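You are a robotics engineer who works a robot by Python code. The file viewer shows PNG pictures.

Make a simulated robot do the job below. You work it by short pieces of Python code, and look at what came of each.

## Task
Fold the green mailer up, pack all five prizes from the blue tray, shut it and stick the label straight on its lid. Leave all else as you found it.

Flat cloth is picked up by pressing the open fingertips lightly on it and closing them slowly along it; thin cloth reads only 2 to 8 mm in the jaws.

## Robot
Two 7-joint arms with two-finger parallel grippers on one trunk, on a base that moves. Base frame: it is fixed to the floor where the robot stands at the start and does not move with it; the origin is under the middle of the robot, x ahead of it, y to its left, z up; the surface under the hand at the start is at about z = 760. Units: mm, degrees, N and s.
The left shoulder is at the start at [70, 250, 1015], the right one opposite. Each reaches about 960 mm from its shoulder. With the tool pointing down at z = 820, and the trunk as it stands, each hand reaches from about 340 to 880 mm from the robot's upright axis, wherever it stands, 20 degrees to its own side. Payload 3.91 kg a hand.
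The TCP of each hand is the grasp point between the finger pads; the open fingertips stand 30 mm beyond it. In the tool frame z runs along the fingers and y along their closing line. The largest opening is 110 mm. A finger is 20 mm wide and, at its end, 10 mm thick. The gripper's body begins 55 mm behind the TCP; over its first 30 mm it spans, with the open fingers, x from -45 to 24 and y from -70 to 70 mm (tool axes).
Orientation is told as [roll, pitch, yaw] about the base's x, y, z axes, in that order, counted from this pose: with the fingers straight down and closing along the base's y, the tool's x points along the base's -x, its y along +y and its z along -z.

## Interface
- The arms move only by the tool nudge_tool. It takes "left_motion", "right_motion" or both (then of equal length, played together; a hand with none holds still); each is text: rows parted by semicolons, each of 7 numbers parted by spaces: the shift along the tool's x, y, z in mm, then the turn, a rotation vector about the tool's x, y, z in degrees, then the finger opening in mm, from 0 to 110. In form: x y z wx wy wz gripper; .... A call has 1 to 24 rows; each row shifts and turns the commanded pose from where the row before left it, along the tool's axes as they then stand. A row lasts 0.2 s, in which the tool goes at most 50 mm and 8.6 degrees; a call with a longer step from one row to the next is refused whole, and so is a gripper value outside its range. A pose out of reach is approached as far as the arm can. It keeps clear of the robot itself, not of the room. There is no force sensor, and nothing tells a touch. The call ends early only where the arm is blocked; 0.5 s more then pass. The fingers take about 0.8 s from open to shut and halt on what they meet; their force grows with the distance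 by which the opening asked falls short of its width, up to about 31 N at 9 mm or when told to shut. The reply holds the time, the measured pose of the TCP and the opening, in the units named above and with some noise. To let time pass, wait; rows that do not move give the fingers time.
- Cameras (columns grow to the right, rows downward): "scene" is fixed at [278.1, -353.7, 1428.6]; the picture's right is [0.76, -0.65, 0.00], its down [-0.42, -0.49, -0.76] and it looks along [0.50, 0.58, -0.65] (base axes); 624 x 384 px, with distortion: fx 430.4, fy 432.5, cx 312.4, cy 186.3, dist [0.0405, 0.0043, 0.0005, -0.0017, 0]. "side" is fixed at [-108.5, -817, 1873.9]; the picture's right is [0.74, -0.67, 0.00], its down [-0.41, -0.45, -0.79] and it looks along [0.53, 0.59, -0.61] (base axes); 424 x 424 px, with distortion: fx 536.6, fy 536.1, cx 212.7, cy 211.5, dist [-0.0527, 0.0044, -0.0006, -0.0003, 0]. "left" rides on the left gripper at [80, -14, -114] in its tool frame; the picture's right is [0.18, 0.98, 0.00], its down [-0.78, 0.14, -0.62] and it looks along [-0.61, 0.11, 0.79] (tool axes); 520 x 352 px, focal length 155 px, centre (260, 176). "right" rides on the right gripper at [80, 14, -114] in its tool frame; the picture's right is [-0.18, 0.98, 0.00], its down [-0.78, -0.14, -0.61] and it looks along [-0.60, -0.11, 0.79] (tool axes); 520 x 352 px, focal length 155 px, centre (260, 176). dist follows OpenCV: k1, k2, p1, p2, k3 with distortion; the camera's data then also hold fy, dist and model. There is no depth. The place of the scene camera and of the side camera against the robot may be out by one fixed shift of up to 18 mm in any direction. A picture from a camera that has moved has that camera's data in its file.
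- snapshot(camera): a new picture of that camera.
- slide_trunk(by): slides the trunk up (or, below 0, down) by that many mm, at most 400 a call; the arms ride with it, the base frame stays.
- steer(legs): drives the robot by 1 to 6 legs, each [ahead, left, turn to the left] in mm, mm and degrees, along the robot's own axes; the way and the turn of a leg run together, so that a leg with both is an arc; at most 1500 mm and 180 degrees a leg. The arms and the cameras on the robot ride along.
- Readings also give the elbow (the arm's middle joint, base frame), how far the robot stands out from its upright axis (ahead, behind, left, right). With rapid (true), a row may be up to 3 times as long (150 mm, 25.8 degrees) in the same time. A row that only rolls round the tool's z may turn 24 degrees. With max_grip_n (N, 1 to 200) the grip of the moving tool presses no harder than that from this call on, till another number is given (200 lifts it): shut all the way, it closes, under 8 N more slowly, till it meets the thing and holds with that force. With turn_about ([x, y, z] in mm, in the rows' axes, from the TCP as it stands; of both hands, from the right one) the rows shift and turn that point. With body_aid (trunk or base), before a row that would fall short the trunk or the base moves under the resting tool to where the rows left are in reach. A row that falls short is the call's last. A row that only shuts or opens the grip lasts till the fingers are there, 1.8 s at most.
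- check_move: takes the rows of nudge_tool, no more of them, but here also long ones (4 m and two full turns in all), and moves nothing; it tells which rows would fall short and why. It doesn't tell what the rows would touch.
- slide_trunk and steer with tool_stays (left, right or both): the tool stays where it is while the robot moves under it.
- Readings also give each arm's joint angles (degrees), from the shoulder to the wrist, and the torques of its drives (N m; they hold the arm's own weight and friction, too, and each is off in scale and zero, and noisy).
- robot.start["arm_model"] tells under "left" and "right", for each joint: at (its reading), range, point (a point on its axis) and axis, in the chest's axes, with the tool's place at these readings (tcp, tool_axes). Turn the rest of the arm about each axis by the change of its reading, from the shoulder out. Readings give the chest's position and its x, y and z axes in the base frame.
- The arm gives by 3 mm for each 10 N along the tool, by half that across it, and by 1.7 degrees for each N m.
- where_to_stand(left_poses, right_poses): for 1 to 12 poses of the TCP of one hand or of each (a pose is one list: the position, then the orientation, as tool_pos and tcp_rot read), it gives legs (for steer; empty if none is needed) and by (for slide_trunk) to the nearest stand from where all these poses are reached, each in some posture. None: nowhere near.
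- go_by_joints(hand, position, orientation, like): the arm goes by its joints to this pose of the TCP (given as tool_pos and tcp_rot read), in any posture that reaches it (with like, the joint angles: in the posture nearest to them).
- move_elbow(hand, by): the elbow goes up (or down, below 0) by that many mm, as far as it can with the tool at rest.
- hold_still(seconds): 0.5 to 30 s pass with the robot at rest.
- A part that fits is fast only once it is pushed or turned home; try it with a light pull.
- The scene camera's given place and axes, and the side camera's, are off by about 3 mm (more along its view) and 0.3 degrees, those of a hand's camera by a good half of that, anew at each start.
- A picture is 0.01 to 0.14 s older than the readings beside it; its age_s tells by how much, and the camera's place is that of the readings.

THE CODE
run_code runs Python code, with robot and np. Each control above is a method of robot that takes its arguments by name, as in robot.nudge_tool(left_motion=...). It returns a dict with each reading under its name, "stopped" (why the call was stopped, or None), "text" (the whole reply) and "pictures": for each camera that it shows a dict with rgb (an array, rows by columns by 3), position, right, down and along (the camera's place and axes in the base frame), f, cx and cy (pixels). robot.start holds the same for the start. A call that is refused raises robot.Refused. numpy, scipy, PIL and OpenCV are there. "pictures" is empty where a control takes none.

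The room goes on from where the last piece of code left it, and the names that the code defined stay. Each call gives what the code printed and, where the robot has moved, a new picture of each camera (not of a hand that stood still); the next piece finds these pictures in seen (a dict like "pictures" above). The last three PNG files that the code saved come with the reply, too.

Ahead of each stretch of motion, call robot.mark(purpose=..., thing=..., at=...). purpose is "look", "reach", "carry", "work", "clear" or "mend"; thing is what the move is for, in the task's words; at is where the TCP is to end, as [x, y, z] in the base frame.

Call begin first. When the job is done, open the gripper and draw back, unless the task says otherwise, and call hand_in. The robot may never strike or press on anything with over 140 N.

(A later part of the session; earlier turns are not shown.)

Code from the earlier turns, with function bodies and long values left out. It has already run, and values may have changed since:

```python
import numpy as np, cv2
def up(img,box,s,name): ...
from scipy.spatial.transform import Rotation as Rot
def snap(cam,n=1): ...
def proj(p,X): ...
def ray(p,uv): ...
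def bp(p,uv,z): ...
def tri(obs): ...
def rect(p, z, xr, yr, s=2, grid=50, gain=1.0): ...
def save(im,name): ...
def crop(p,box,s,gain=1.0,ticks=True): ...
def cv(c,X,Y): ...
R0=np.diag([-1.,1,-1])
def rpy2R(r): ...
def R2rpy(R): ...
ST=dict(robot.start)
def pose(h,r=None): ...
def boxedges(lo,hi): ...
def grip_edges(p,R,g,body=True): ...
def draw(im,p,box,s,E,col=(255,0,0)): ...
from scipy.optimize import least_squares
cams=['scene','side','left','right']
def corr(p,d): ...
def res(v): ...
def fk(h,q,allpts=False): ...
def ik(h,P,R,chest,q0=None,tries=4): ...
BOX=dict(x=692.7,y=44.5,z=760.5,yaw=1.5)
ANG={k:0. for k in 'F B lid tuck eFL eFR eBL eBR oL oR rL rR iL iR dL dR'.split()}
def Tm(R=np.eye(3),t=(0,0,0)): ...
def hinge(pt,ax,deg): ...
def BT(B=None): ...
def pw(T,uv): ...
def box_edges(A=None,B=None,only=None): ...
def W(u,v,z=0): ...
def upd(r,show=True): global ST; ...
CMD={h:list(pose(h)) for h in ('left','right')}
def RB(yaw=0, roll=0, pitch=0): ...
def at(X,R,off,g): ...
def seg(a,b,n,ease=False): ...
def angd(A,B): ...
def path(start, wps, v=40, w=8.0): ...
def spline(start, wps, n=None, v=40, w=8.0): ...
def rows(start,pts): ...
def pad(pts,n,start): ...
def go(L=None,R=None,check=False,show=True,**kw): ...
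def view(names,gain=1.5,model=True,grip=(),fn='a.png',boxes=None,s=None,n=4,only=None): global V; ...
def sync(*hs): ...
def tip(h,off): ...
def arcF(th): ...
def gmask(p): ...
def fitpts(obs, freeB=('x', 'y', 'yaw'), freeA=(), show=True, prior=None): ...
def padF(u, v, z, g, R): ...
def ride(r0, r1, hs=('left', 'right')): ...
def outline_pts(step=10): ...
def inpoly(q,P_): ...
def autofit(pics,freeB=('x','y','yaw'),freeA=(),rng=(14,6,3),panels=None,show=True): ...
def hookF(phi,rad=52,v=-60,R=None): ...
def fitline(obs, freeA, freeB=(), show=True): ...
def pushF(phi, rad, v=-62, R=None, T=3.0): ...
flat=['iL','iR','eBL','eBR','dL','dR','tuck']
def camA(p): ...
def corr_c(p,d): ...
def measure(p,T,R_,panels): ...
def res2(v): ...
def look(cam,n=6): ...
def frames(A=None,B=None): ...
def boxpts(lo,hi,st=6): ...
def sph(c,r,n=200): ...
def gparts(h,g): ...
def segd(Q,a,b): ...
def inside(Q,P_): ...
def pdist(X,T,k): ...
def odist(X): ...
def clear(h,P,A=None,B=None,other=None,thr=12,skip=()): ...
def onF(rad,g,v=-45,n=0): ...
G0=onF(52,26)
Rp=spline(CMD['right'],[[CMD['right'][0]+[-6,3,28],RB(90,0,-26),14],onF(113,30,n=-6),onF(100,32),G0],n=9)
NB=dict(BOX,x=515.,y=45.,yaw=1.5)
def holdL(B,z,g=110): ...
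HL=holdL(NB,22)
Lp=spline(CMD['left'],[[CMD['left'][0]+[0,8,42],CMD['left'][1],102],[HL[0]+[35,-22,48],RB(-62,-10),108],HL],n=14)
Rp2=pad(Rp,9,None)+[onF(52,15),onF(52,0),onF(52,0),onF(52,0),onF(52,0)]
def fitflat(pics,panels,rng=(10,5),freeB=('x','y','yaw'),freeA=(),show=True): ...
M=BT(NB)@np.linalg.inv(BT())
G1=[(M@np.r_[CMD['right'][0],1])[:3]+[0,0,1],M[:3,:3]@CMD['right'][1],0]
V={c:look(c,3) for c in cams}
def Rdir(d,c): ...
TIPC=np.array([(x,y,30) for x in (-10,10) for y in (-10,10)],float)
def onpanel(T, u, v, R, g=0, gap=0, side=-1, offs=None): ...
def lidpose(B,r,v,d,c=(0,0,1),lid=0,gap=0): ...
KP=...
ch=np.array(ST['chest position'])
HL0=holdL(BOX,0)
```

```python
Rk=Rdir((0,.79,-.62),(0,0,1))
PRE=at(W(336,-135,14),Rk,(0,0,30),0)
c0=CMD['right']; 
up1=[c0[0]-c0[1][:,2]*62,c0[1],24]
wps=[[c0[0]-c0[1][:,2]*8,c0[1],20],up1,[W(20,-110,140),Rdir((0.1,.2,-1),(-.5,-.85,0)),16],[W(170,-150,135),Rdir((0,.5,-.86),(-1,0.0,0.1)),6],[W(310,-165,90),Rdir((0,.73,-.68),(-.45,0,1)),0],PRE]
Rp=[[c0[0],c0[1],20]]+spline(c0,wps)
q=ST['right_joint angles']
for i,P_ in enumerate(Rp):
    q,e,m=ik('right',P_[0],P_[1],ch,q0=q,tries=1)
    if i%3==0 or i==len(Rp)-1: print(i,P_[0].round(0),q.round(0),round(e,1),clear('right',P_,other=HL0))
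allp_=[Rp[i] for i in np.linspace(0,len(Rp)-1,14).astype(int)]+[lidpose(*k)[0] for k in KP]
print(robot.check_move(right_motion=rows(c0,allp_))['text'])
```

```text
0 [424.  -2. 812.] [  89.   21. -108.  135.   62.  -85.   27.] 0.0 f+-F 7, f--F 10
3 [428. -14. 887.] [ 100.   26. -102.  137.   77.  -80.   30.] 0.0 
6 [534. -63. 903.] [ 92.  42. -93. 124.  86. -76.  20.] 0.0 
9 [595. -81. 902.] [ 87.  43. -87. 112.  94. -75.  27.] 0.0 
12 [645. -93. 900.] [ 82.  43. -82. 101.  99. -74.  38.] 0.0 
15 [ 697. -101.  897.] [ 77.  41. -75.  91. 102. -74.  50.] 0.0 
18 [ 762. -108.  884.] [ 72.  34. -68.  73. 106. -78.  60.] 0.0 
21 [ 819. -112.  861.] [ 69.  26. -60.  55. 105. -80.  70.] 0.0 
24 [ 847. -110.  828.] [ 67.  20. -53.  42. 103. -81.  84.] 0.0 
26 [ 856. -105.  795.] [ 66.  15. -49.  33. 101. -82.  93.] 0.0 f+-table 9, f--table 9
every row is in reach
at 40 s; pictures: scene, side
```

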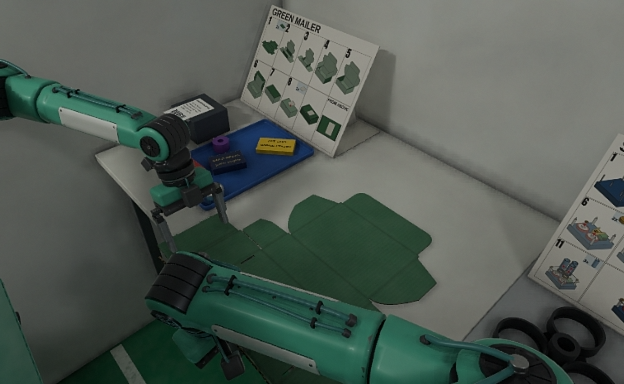

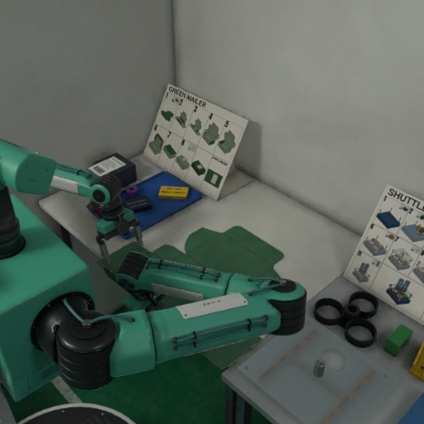

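```python
UE=-38.5; BF=dict(BOX)
def tiltM(beta): 
    T0=BT(BF); return T0@hinge((UE,0,-3),(0,-1,0),beta)@np.linalg.inv(T0)
def tiltB(beta):
    T=tiltM(beta)@BT(BF); return dict(BF,x=T[0,3],y=T[1,3],z=T[2,3],pitch=-beta)
def app(M,P_): return [(M@np.r_[P_[0],1])[:3],M[:3,:3]@P_[1],P_[2]]
HLp=holdL(BF,-5.5)
print(clear('right',PRE,B=tiltB(12),thr=20))
robot.mark(purpose='reach',thing='green mailer: tuck flap',at=list(PRE[0].round(0)))
Lp=seg(CMD['left'],HLp,3)
Rp=[CMD['right']]*1+[[c0[0],c0[1],20]]+spline(c0,wps,v=48,w=8.4)
print(len(Rp))
r=go(Lp,Rp)
robot.mark(purpose='work',thing='green mailer: rock its far end off the table',at=list(app(tiltM(11),HLp)[0].round(0)))
r=go([app(tiltM(b),HLp) for b in (3,7,11)],None)
BOX.update(tiltB(10))
view(['right','left'])
view(['scene'],fn='b.png',boxes={'scene':(120,120,470,384)})
```

```text
f+-table 9, f--table 9
27
t 46.7 stopped None
 l [509.2, 271.7, 793.9] [0.1, -15.2, -88.5] g108.3 q[69, 64, -85, 125, 81, -70, -28] err [0.8 0.3 5. ] [-0.2 -0.1  0.1]
 r [855.0, -105.7, 796.0] [0.2, 52.0, -88.3] g0.3 q[72, 18, -74, 33, 125, -75, 90] err [-0.6 -0.7  0.7] [ 0.1 -0.1  0.2]
t 47.7 stopped None
 l [503.3, 271.3, 800.6] [10.8, -14.8, -91.3] g108.2 q[67, 66, -85, 132, 68, -66, -23] err [1.2 0.1 5.3] [-0.1  0.6  0.1]
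 r [854.8, -105.4, 796.4] [0.2, 51.8, -88.3] g0.3 q[72, 18, -74, 33, 125, -75, 90] err [-0.8 -0.4  1.1] [-0.1 -0.1  0.2]
at 48 s; pictures: scene, right, left, side, a.png, b.png
```

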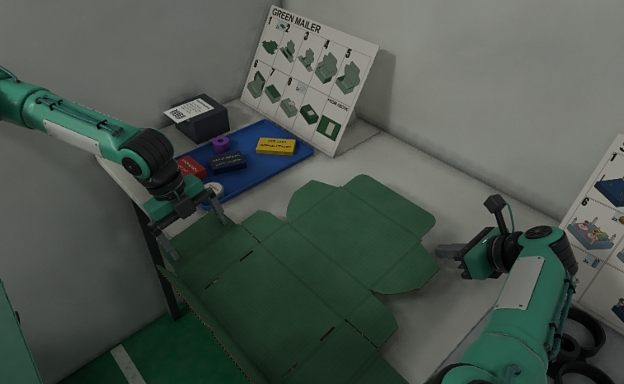

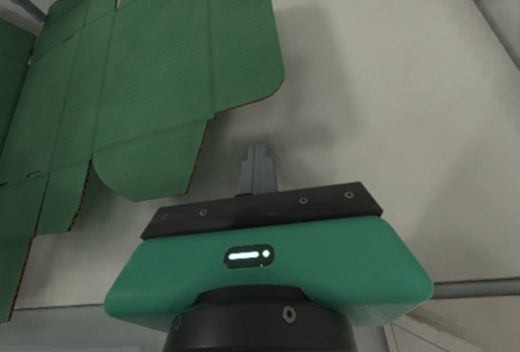

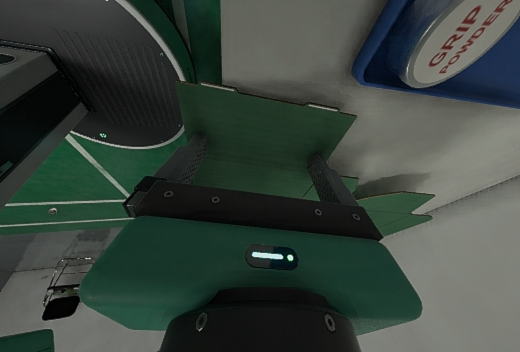

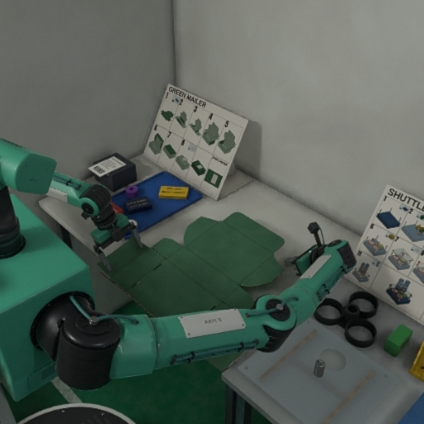

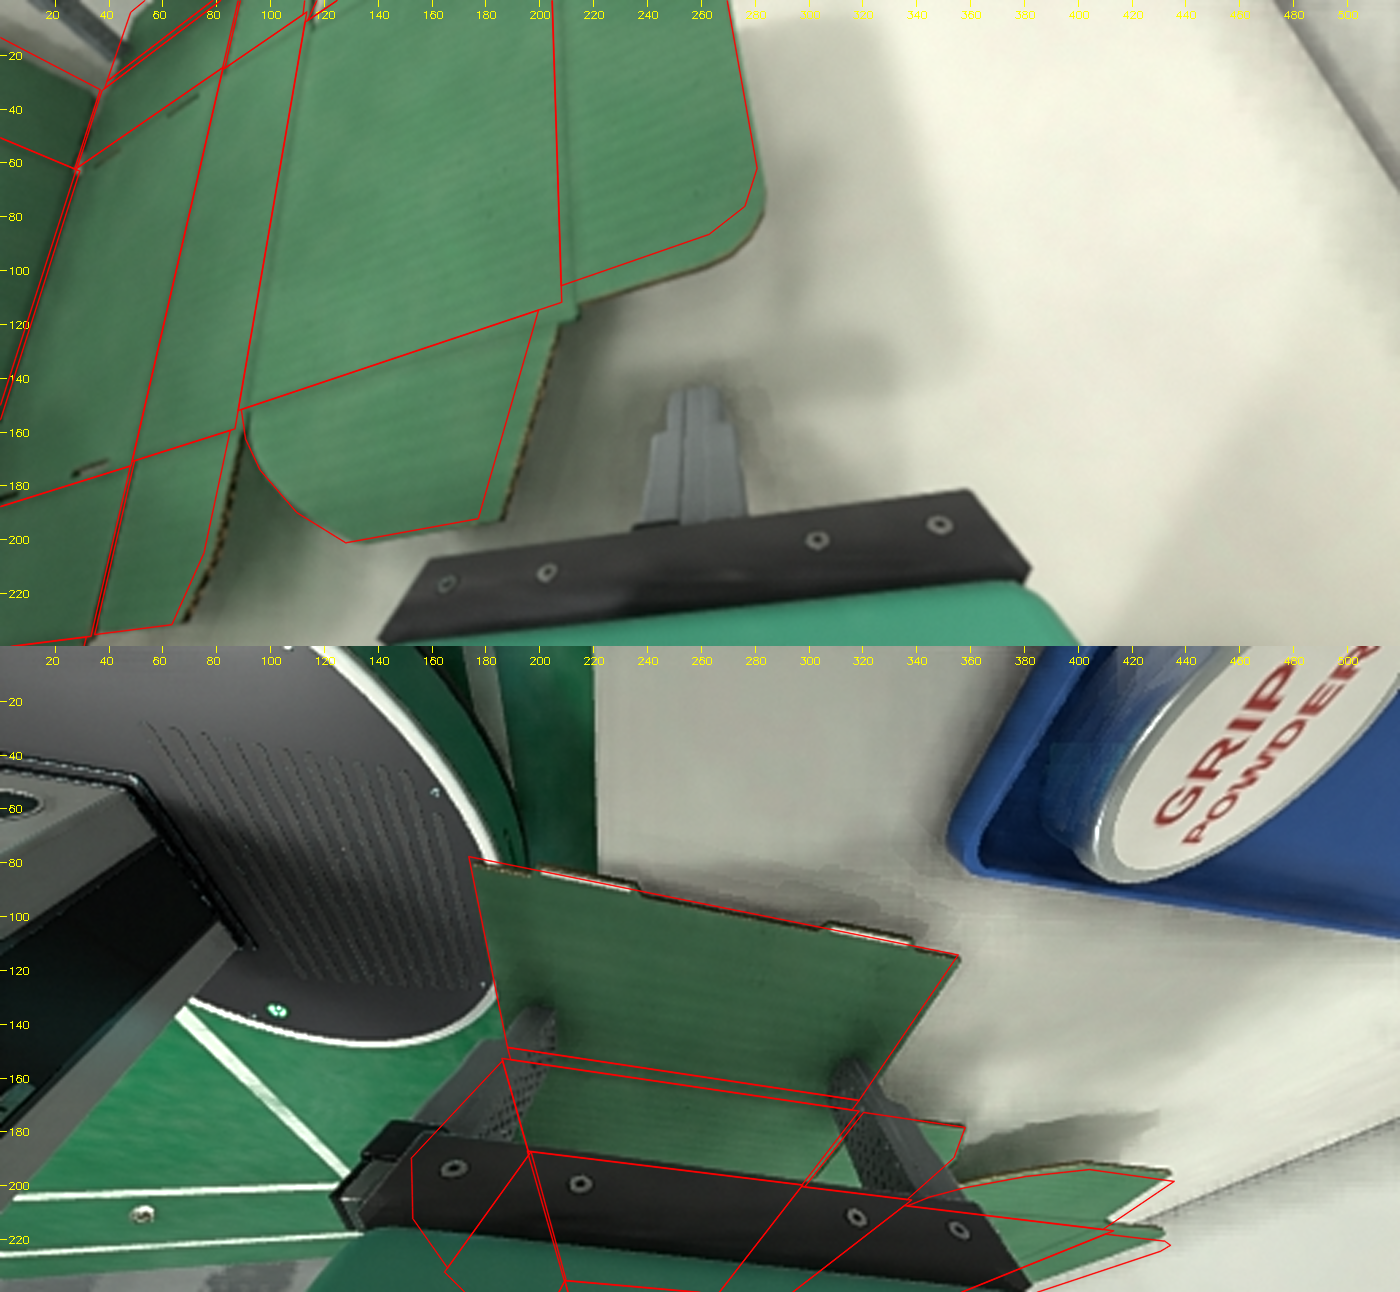

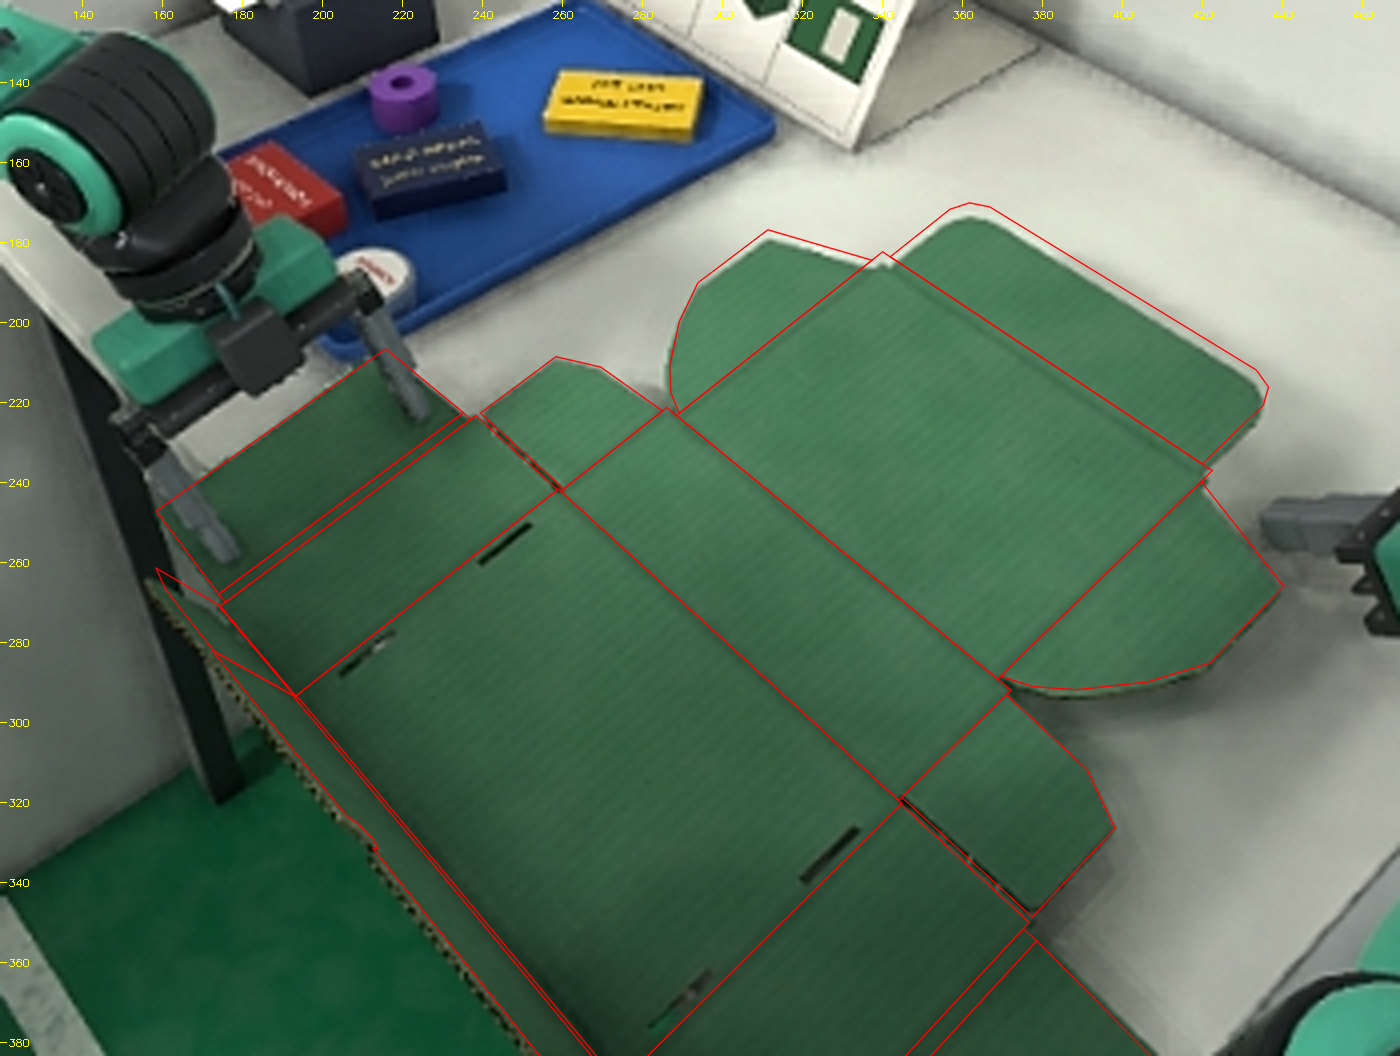

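```python
ANG['B']=-2; ANG['lid']=-0.5
fitflat([V['right'],V['scene'],V['left']],['dL','dR','tuck','eBL','eBR','iL'],freeB=(),freeA=('B','lid'))
def tuckpose(beta,Bang,u,v,slope,gap=0,yawd=0):
    Bx=tiltB(beta); A=dict(ANG,B=Bang,lid=0); T=frames(A,Bx)['tuck' if u>306 else 'lid' if u>152 else 'B']
    n=T[:3,2]; d=T[:3,1]*np.cos(np.radians(slope))+n*np.sin(np.radians(slope))+T[:3,0]*yawd
    d/=np.linalg.norm(d); x=n-d*(n@d); x/=np.linalg.norm(x); R=np.c_[x,np.cross(d,x),d]
    return onpanel(T,u,v,R,gap=gap),A,Bx
q=ST['right_joint angles']
for beta,Bang,u,v,sl,gap in ((22,-2,350,-70,-5,30),(22,-2,350,-20,13,4),(15,10,350,-20,14,0),(7,25,350,-15,16,0),(0,42,345,-10,18,0)):
    P_,A,Bx=tuckpose(beta,Bang,u,v,sl,gap); q,e,m=ik('right',P_[0],P_[1],ch,q0=q,tries=1)
    print(P_[0].round(0),q.round(0),round(e,1),clear('right',P_,A,Bx,thr=25),'| elbow',(fk('right',q,True)[2][3]+ch).round(0))
print(clear('left',app(tiltM(23),HLp),B=tiltB(22),thr=25))
P1=tuckpose(22,-2,350,-70,-5,30)[0];P2=tuckpose(22,-2,350,-20,13,4)[0]
print(robot.check_move(right_motion=rows(CMD['right'],[P1,P2,tuckpose(7,25,350,-15,16,0)[0],tuckpose(0,42,345,-10,18,0)[0]]+[lidpose(*k)[0] for k in KP[2:]]))['text'])
```

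```text
[37, 111, 59] {} {'B': -1.1, 'lid': -0.8} med 0.54
[856. -46. 861.] [ 61.   8. -27.  30. 113. -84.  68.] 0.0 body-dR 11, wrist-rings 19 | elbow [ 487. -261.  913.]
[849.   4. 877.] [ 69.  -2. -10.   3. 110. -97.  53.] 12.5 f+-tuck 4, f--tuck 4, body-lid 9, body-tuck 9, body-dR 9, wrist-table 19, wrist-rings 12 | elbow [ 513. -194.  970.]
[845.   4. 889.] [ 74.  -3.  -6.   2. 105. -99.  45.] 4.9 f+-tuck -0, f--tuck -0, body-lid 6, body-tuck 6, body-dR 7, wrist-rings 19 | elbow [ 522. -192. 1002.]
[835.   9. 902.] [  70.   -3.   -3.    4.  103. -100.   44.] 1.1 f+-tuck 0, f--tuck 0, body-lid 9, body-tuck 9, body-dR 11 | elbow [ 515. -191.  975.]
[807.  14. 924.] [ 170.  -23.  -18.    2.   88. -105. -172.] 979.0 f+-tuck -0, f--lid 24, f--tuck -0, body-lid 12, body-tuck 12, body-dR 16 | elbow [ 175.  -49. 1455.]
f+-eBL 22, f+-oL 12, f+-rL 5, f+-iL -1, f--eFL 18, f--oL 12, f--rL 5, f--iL -1, f--table 15
right hand would fall short: row 2, 3 (row 2: joint 4 at its end (1 is at the shoulder); short by 18.0 mm and 6.0 degrees; another posture of the arm reaches the last pose; with body_aid the robot looks for a place from which the rows are in reach)
at 48 s; pictures: scene, side
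```

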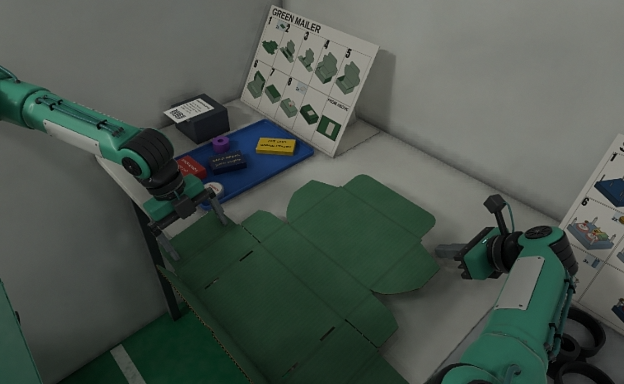

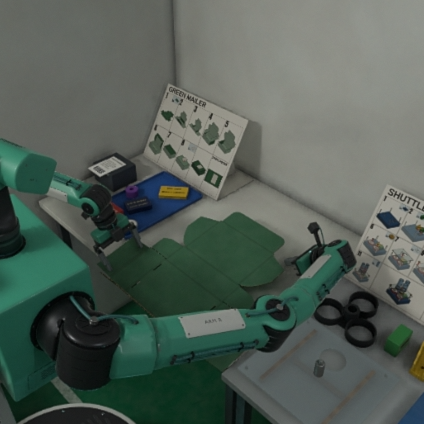

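```python
TK=[(22,-1.5,337,-75,-8,32,.06),(22,-1.5,342,-22,11,5,.14),(15,10,342,-22,13,0,.14),(7,25,342,-18,16,0,.12),(0,42,338,-12,18,0,.08)]
q=ST['right_joint angles']; PP_=[]
for k in TK:
    P_,A,Bx=tuckpose(*k); q,e,m=ik('right',P_[0],P_[1],ch,q0=q,tries=1); PP_.append(P_)
    print(P_[0].round(0),q.round(0),round(e,1),clear('right',P_,A,Bx,thr=22),'| elbow',(fk('right',q,True)[2][3]+ch).round(0))
Rin=spline(CMD['right'],[at(W(328,-125,45),Rdir((0,.93,-.37),(-.15,0,1)),(0,0,30),0)]+PP_[:2])
for i,P_ in enumerate(Rin):
    b=min(22,10+12*(i+1)/4); print(i,P_[0].round(0),clear('right',P_,dict(ANG,B=-1.5),tiltB(b),thr=14))
print(robot.check_move(right_motion=rows(CMD['right'],Rin+PP_[2:]+[lidpose(*k)[0] for k in KP[2:]]))['text'])
```

```text
[842. -51. 858.] [ 54.  13. -28.  45. 112. -76.  74.] 0.0 body-dR 2, wrist-rings 21 | elbow [ 459. -291.  875.]
[837.   2. 875.] [ 52.   1. -11.  36. 113. -83.  66.] 0.0 f+-tuck 5, f--lid 19, f--tuck 5, body-lid 6, body-tuck 6, body-dR 8, wrist-dR 12, wrist-table 15, wrist-rings 8 | elbow [ 462. -215.  864.]
[834.   2. 885.] [ 53.   0.  -9.  35. 112. -85.  61.] 0.0 f+-tuck 0, f--lid 17, f--tuck 0, body-lid 4, body-tuck 4, body-dR 6, wrist-dR 12, wrist-table 17, wrist-rings 11 | elbow [ 464. -210.  868.]
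[825.   6. 896.] [ 55.  -0.  -9.  33. 114. -90.  54.] 0.0 f+-tuck -0, f--lid 18, f--tuck -0, body-lid 9, body-tuck 9, body-dR 12, wrist-dR 18, wrist-rings 19 | elbow [ 470. -205.  878.]
[800.  12. 917.] [ 53.   1. -13.  40. 118. -92.  49.] 0.0 f+-tuck -0, f--lid 16, f--tuck -0, body-lid 12, body-tuck 12, body-dR 16, wrist-dR 21 | elbow [ 465. -213.  869.]
0 [ 844. -104.  839.] 
1 [ 836. -102.  871.] 
2 [ 834. -100.  882.] f+-tuck 13
3 [836. -89. 875.] 
4 [840. -70. 864.] body-dR 0
5 [842. -51. 858.] body-dR 1
6 [841. -34. 860.] body-dR 7, wrist-rings 4
7 [840. -16. 865.] body-lid 10, body-dR 8, wrist-rings 0
8 [837.   2. 875.] f+-tuck 2, f--tuck 2, body-lid 4, body-tuck 4, body-dR 6, wrist-dR 11, wrist-rings 8
every row is in reach
at 48 s; pictures: scene, side
```

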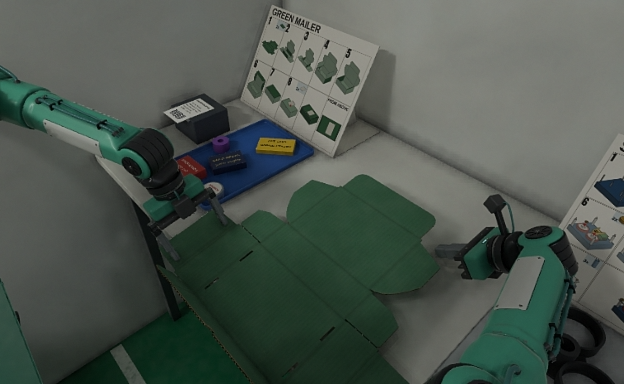

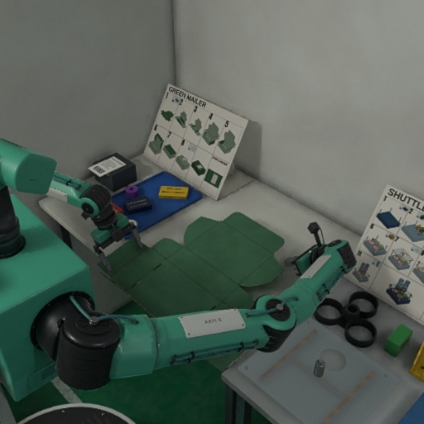

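```python
def mind(h,P_,panels,A=None,B=None,parts=('f+','f-')):
    T=frames(A,B); G=gparts(h,P_[2]); X=np.vstack([G[p] for p in parts])@P_[1].T+P_[0]
    return min(pdist(X,T[k],k).min() for k in panels)
WF=lambda u,v,z=0: pw(BT(BF),(u,v,z))
Rk2=Rdir((0,.84,-.54),(0,0,1))
for z in np.arange(14,50,1.):
    PROP=at(WF(338,-72,z),Rk2,(0,0,30),0)
    if mind('right',PROP,['tuck'])<0.3: break
print(z,clear('right',PROP,thr=20))
Rin=spline(CMD['right'],[at(WF(338,-100,14),Rk2,(0,0,30),0),at(WF(338,-76,z-5),Rk2,(0,0,30),0),PROP],n=4)
for P_ in Rin: print(clear('right',P_,thr=10))
RH=Rot.from_euler('z',BF['yaw'],degrees=True).as_matrix()@Rot.from_euler('y',-24,degrees=True).as_matrix()@R0
def holdF(z,u=-2,v=20): return at(WF(u,v,z),RH,(10,0,30),104)
print(RH.round(2))
for Bb in (110,115,120): print(Bb,clear('left',holdF(0),dict(ANG,B=Bb,lid=0),BF,thr=15))
c=CMD['left']
Lp=spline(c,[[c[0]+[-5,8,40],c[1],108],[WF(-15,190,135),RB(-60,-5,-14),106],[WF(-22,70,115),RB(-12,0,-22),104],holdF(30),holdF(12)])
for i,P_ in enumerate(Lp): print(i,clear('left',P_,thr=12))
go(Lp,None,check=True)
```

```text
19.0 f+-tuck 2, f+-table 13, f--lid 19, f--tuck -0, f--table 13, body-dR 0
f+-table 8, f--table 8
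f+-table 8, f--table 8, body-dR 8
f+-table 8, f--tuck 8, f--table 8, body-dR 2
f+-tuck 2, f--tuck -0, body-dR 0
[[-0.91 -0.02  0.41]
 [-0.02  1.    0.01]
 [-0.41  0.   -0.91]]
110 f+-floor 0, f+-table 3, f--floor 0, f--table 3
115 f+-floor 0, f+-table 3, f--floor 0, f--table 3, body-lid 15, wrist-lid 8, wrist-tuck 0
120 f+-floor 0, f+-table 3, f--floor 0, f--table 3, body-lid -1, wrist-lid -1, wrist-tuck -1
0 
1 
2 
3 
4 
5 
6 
7 
8 
9 
10 
11 
12 
13 f+-floor 5, f--floor 5
14 rows: every row is in reach
at 48 s; pictures: scene, side
```

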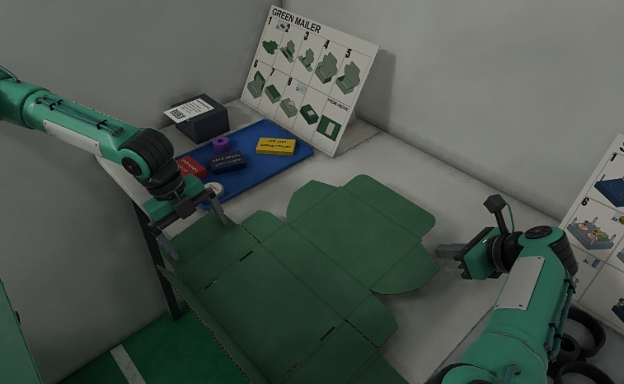

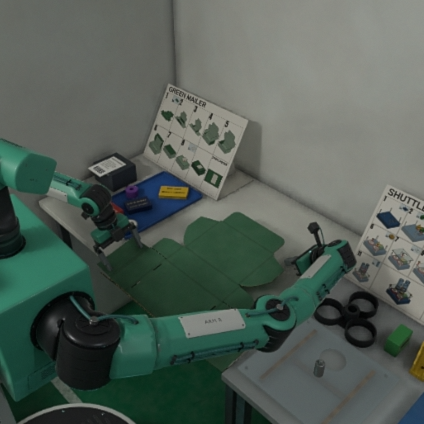

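```python
for z in np.arange(14,50,1.):
    PROP=at(WF(347,-82,z),Rk2,(0,0,30),0)
    if mind('right',PROP,['tuck'])<0.3: break
print(z,clear('right',PROP,thr=20))
Rin=spline(CMD['right'],[at(WF(347,-108,15),Rk2,(0,0,30),0),at(WF(347,-85,z-6),Rk2,(0,0,30),0),PROP],n=4)
RH=Rot.from_euler('z',BF['yaw'],degrees=True).as_matrix()@Rot.from_euler('y',-35,degrees=True).as_matrix()@R0
def holdF(z,u=0,v=10): return at(WF(u,v,z),RH,(10,0,30),104)
for Bb in (120,124,128): print(Bb,clear('left',holdF(0),dict(ANG,B=Bb,lid=0),BF,thr=15))
c=CMD['left']
Lp=spline(c,[[c[0]+[-5,8,40],c[1],108],[WF(-15,190,135),RB(-60,-5,-18),106],[WF(-24,70,115),RB(-12,0,-31),104],holdF(34),holdF(12)])
bad=[clear('left',P_,thr=8) for P_ in Lp[:-1]]+[clear('right',P_,thr=4) for P_ in Rin[:-1]]
print([b for b in bad if b])
if not any(b for b in bad if 'body' in b or 'cam' in b or 'wrist' in b):
    robot.mark(purpose='reach',thing='green mailer: underside of tuck flap',at=list(PROP[0].round(0)))
    r=go(None,Rin)
    robot.mark(purpose='reach',thing='green mailer: floor panel',at=list(holdF(0)[0].round(0)))
    r=go(Lp,None)
    view(['right','left'])
```

```text
28.0 f+-tuck 1, f--tuck -0, body-dR 13, wrist-card2 14
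120 f+-floor 0, f+-table 3, f--floor 0, f--table 3
124 f+-floor 0, f+-table 3, f--floor 0, f--table 3, body-lid 11, wrist-lid 12, wrist-tuck -0
128 f+-floor 0, f+-table 3, f--floor 0, f--table 3, body-lid -1, wrist-lid -1, wrist-tuck -1
[]
t 49.5 stopped None
 l [503.3, 271.2, 800.6] [10.6, -14.7, -91.5] g108.2 q[67, 66, -85, 132, 68, -66, -23] err [ 1.2 -0.   5.3] [ 0.   0.8 -0.2]
 r [865.0, -52.8, 806.2] [-0.1, 57.3, -88.5] g0.3 q[72, 13, -74, 27, 130, -74, 88] err [-0.3  0.6 -0.8] [0.  0.1 0.2]
t 53.4 stopped None
 l [505.9, 53.5, 804.4] [0.0, -35.2, 1.6] g103.6 q[72, 20, -98, 128, 34, -101, 107] err [-0.7 -1.7 -0.7] [ 0.  -0.2  0.2]
 r [863.9, -53.7, 804.6] [-0.1, 57.3, -88.5] g0.3 q[72, 13, -74, 28, 130, -74, 88] err [-1.4 -0.3 -2.4] [0.  0.1 0.2]
at 53 s; pictures: scene, right, left, side, a.png
```

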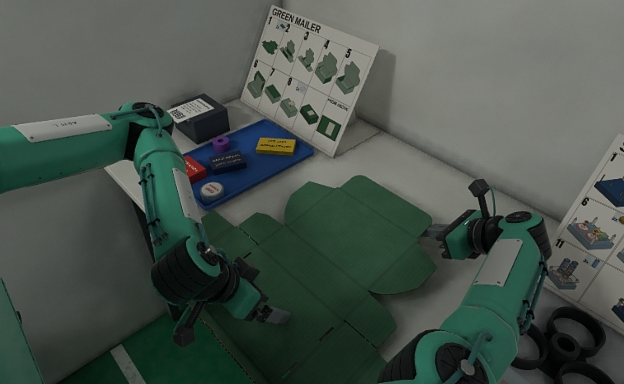

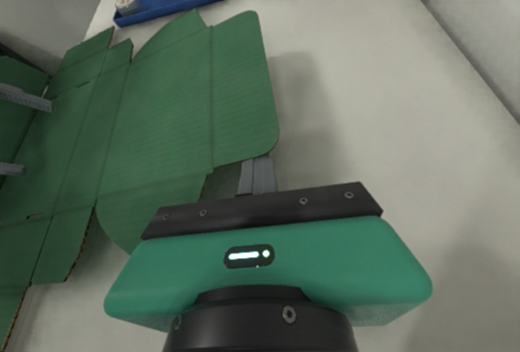

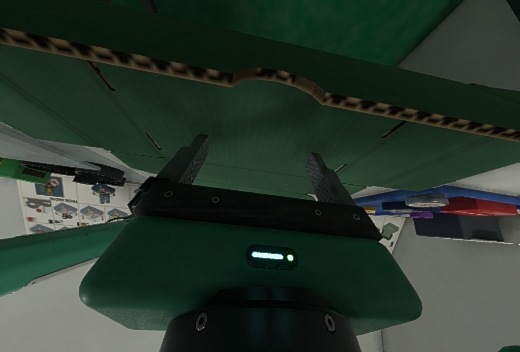

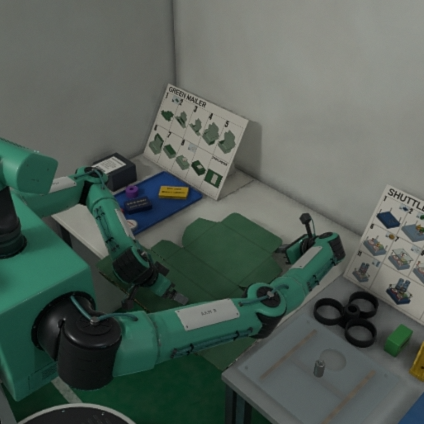

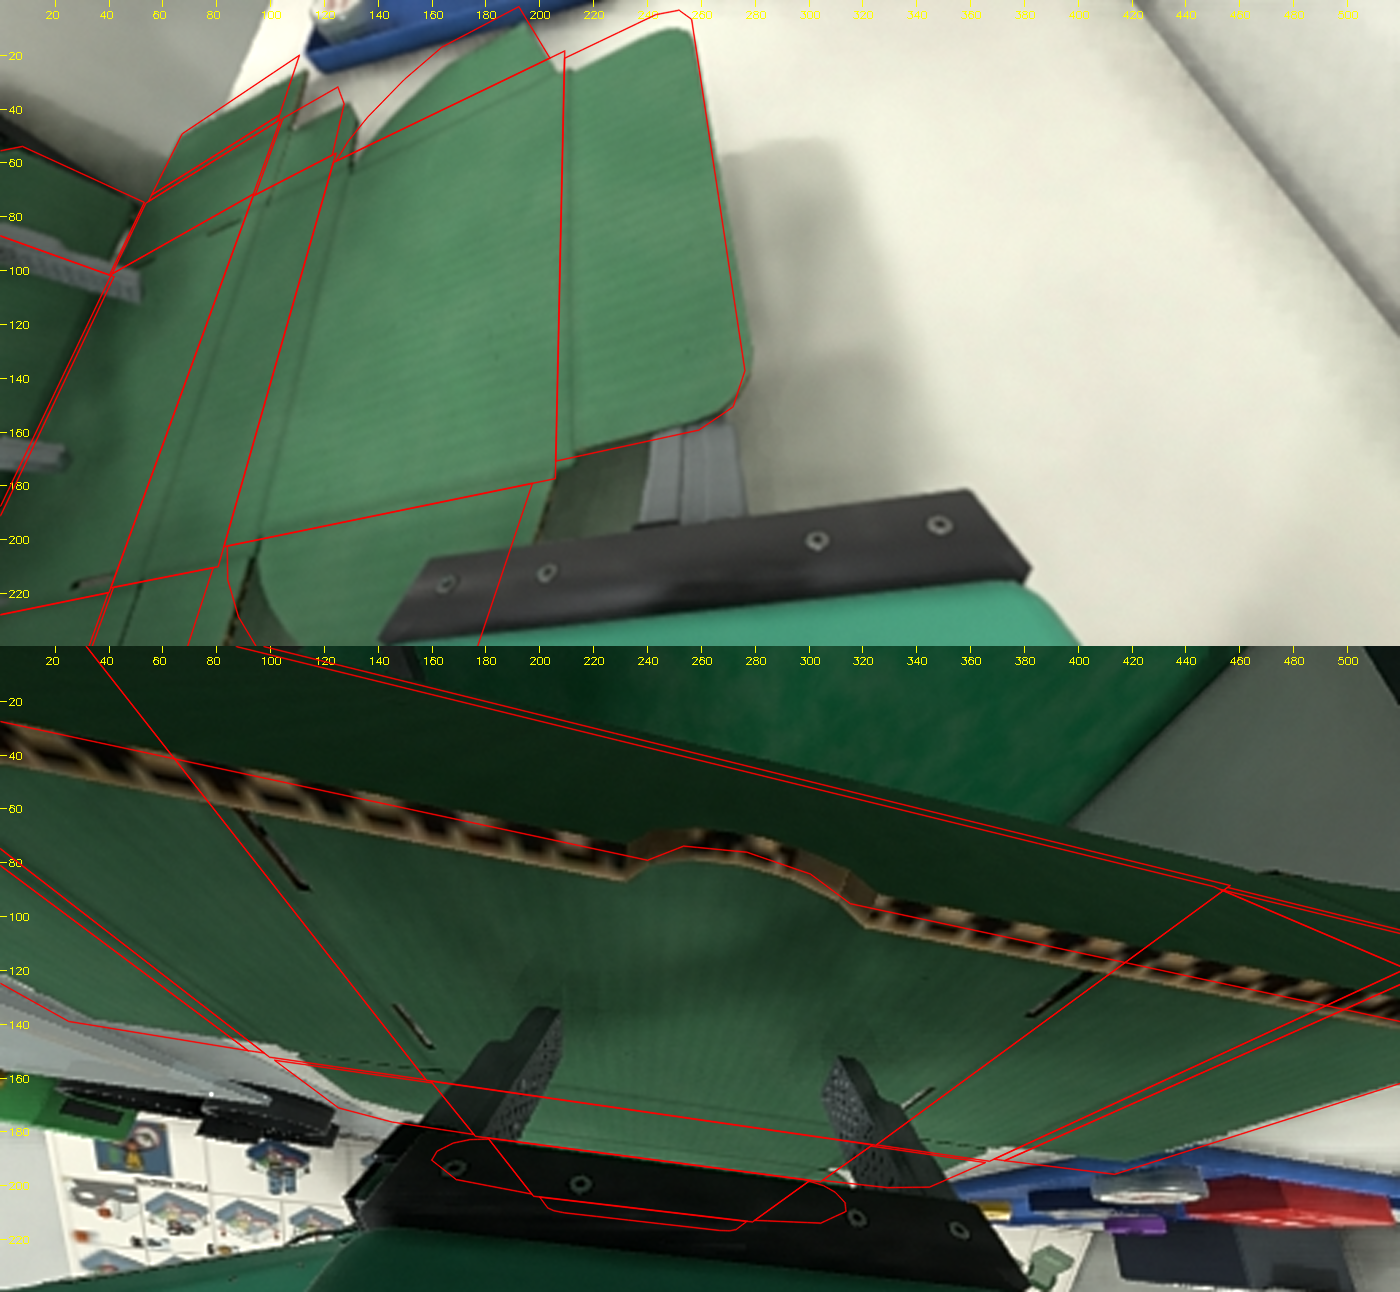

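```python
from scipy.interpolate import PchipInterpolator as PC
BOX.clear(); BOX.update(BF); ANG['lid']=0
KB=np.array([(12,268,-82,0,.84,-.54),(30,268,-80,-.06,.88,-.47),(48,266,-72,-.27,.88,-.36),(64,250,-62,-.5,.82,-.27),(82,205,-48,-.62,.72,-.3),(100,160,-35,-.66,.6,-.45),(124,125,-25,-.6,.5,-.62)])
fK=PC(KB[:,0],KB[:,1:])
def lidpush(Bang,r=None,lid=0,gap=0):
    k=fK(np.clip(Bang,12,124)); r=r or k[0]; A=dict(ANG,B=Bang,lid=lid); T=frames(A)['lid']; R=Rdir(k[2:],(0,0,1))
    P_=onpanel(T,80+r,k[1],R,gap=45)
    for i in range(12):
        d=mind('right',P_,['tuck','lid','B'],A)
        if abs(d-gap)<0.2: break
        P_[0]=P_[0]+T[:3,2]*(d-gap)
    return P_,A
HF=holdF(-7.5,u=2)
q=ST['right_joint angles']; LP={}
for Bb in list(range(16,124,6))+[124]:
    P_,A=lidpush(Bb); q,e,m=ik('right',P_[0],P_[1],ch,q0=q,tries=1); LP[Bb]=P_
    print(Bb,P_[0].round(0),q.round(0),round(e,1),clear('right',P_,A,other=HF,thr=10))
print(CMD['right'][0])
print(robot.check_move(right_motion=rows(CMD['right'],list(LP.values())))['text'])
```

```text
16 [865. -54. 821.] [ 69.  11. -52.  28. 109. -80.  92.] 0.0 f+-tuck 3, f--tuck 0
22 [859. -54. 848.] [ 68.  12. -46.  33. 105. -82.  95.] 0.0 f+-tuck 5, f--tuck -0
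28 [851. -53. 875.] [ 67.  13. -44.  37. 106. -85.  97.] 0.0 f+-tuck 7, f--tuck -0
34 [839. -52. 901.] [ 68.  15. -44.  41. 108. -87.  99.] 0.0 f+-tuck 9, f--tuck -0
40 [825. -50. 926.] [ 69.  15. -45.  42. 112. -90.  99.] 0.0 f+-tuck 10, f--tuck 0
46 [806. -47. 949.] [ 70.  16. -46.  44. 117. -94.  99.] 0.0 f--tuck 0
52 [785. -44. 968.] [ 70.  17. -47.  47. 122. -97.  99.] 0.0 f+-tuck 10, f--tuck 0
58 [760. -40. 981.] [  70.   17.  -48.   50.  127. -100.  100.] 0.0 f+-tuck 8, f--tuck 0
64 [736. -36. 988.] [  69.   18.  -50.   54.  130. -102.  100.] 0.0 f+-tuck 8, f--tuck 0
70 [709. -31. 988.] [  68.   20.  -51.   60.  132. -102.  102.] 0.0 f+-tuck 8, f--lid 8, f--tuck 0
76 [682. -26. 982.] [  66.   22.  -52.   65.  133. -101.  102.] 0.0 f+-lid 8, f+-tuck 8, f--lid 1, f--tuck 0
82 [657. -21. 972.] [  65.   23.  -54.   71.  134. -100.  102.] 0.0 f+-lid 8, f--lid 0
88 [635. -16. 960.] [ 65.  25. -57.  75. 133. -99. 102.] 0.0 f+-lid 7, f--lid -0
94 [615. -10. 947.] [ 66.  26. -61.  79. 133. -97. 100.] 0.0 f+-lid 7, f--lid -0
100 [599.  -6. 934.] [ 67.  27. -64.  82. 131. -96.  99.] 0.0 f+-lid 7, f--lid -0
106 [584.  -2. 922.] [ 68.  28. -67.  85. 130. -94.  99.] 0.0 f+-lid 6, f--lid -0
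112 [572.   1. 910.] [ 68.  29. -70.  88. 128. -92.  99.] 0.0 f+-lid 6, f--lid -0
118 [560.   4. 898.] [ 69.  29. -72.  91. 126. -90.  99.] 0.0 f+-lid 6, f--lid -0
124 [551.   6. 888.] [ 69.  30. -74.  94. 123. -87. 100.] 0.0 f+-lid 5, f--lid -0
[865.3160269  -53.40698609 807.02272774]
every row is in reach
at 53 s; pictures: scene, side
```

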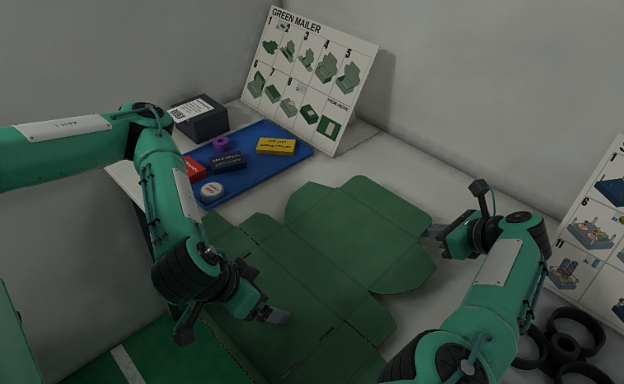

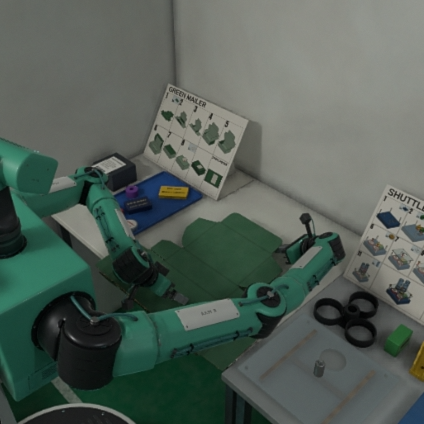

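```python
robot.mark(purpose='work',thing='green mailer: fold back wall up',at=list(LP[52][0].round(0)))
Lp=seg(CMD['left'],HF,3)
Rp=[CMD['right']]*3+[LP[b] for b in (16,22,28,34,40,46,52)]
r=go(Lp,Rp)
ANG['B']=52
view(['right','left'])
view(['scene'],fn='b.png',boxes={'scene':(150,90,500,384)})
```

```text
t 56.0 stopped None
 l [507.9, 54.5, 793.0] [0.0, -35.7, 2.1] g103.5 q[70, 20, -99, 126, 32, -100, 107] err [-0.7 -0.7  7.4] [ 0.  -0.7  0.7]
 r [783.0, -47.8, 968.9] [-0.2, 70.4, -67.8] g0.3 q[76, 22, -67, 49, 138, -90, 94] err [-1.7 -3.4  0.5] [-0.   0.1  0.4]
at 56 s; pictures: scene, right, left, side, a.png, b.png
```

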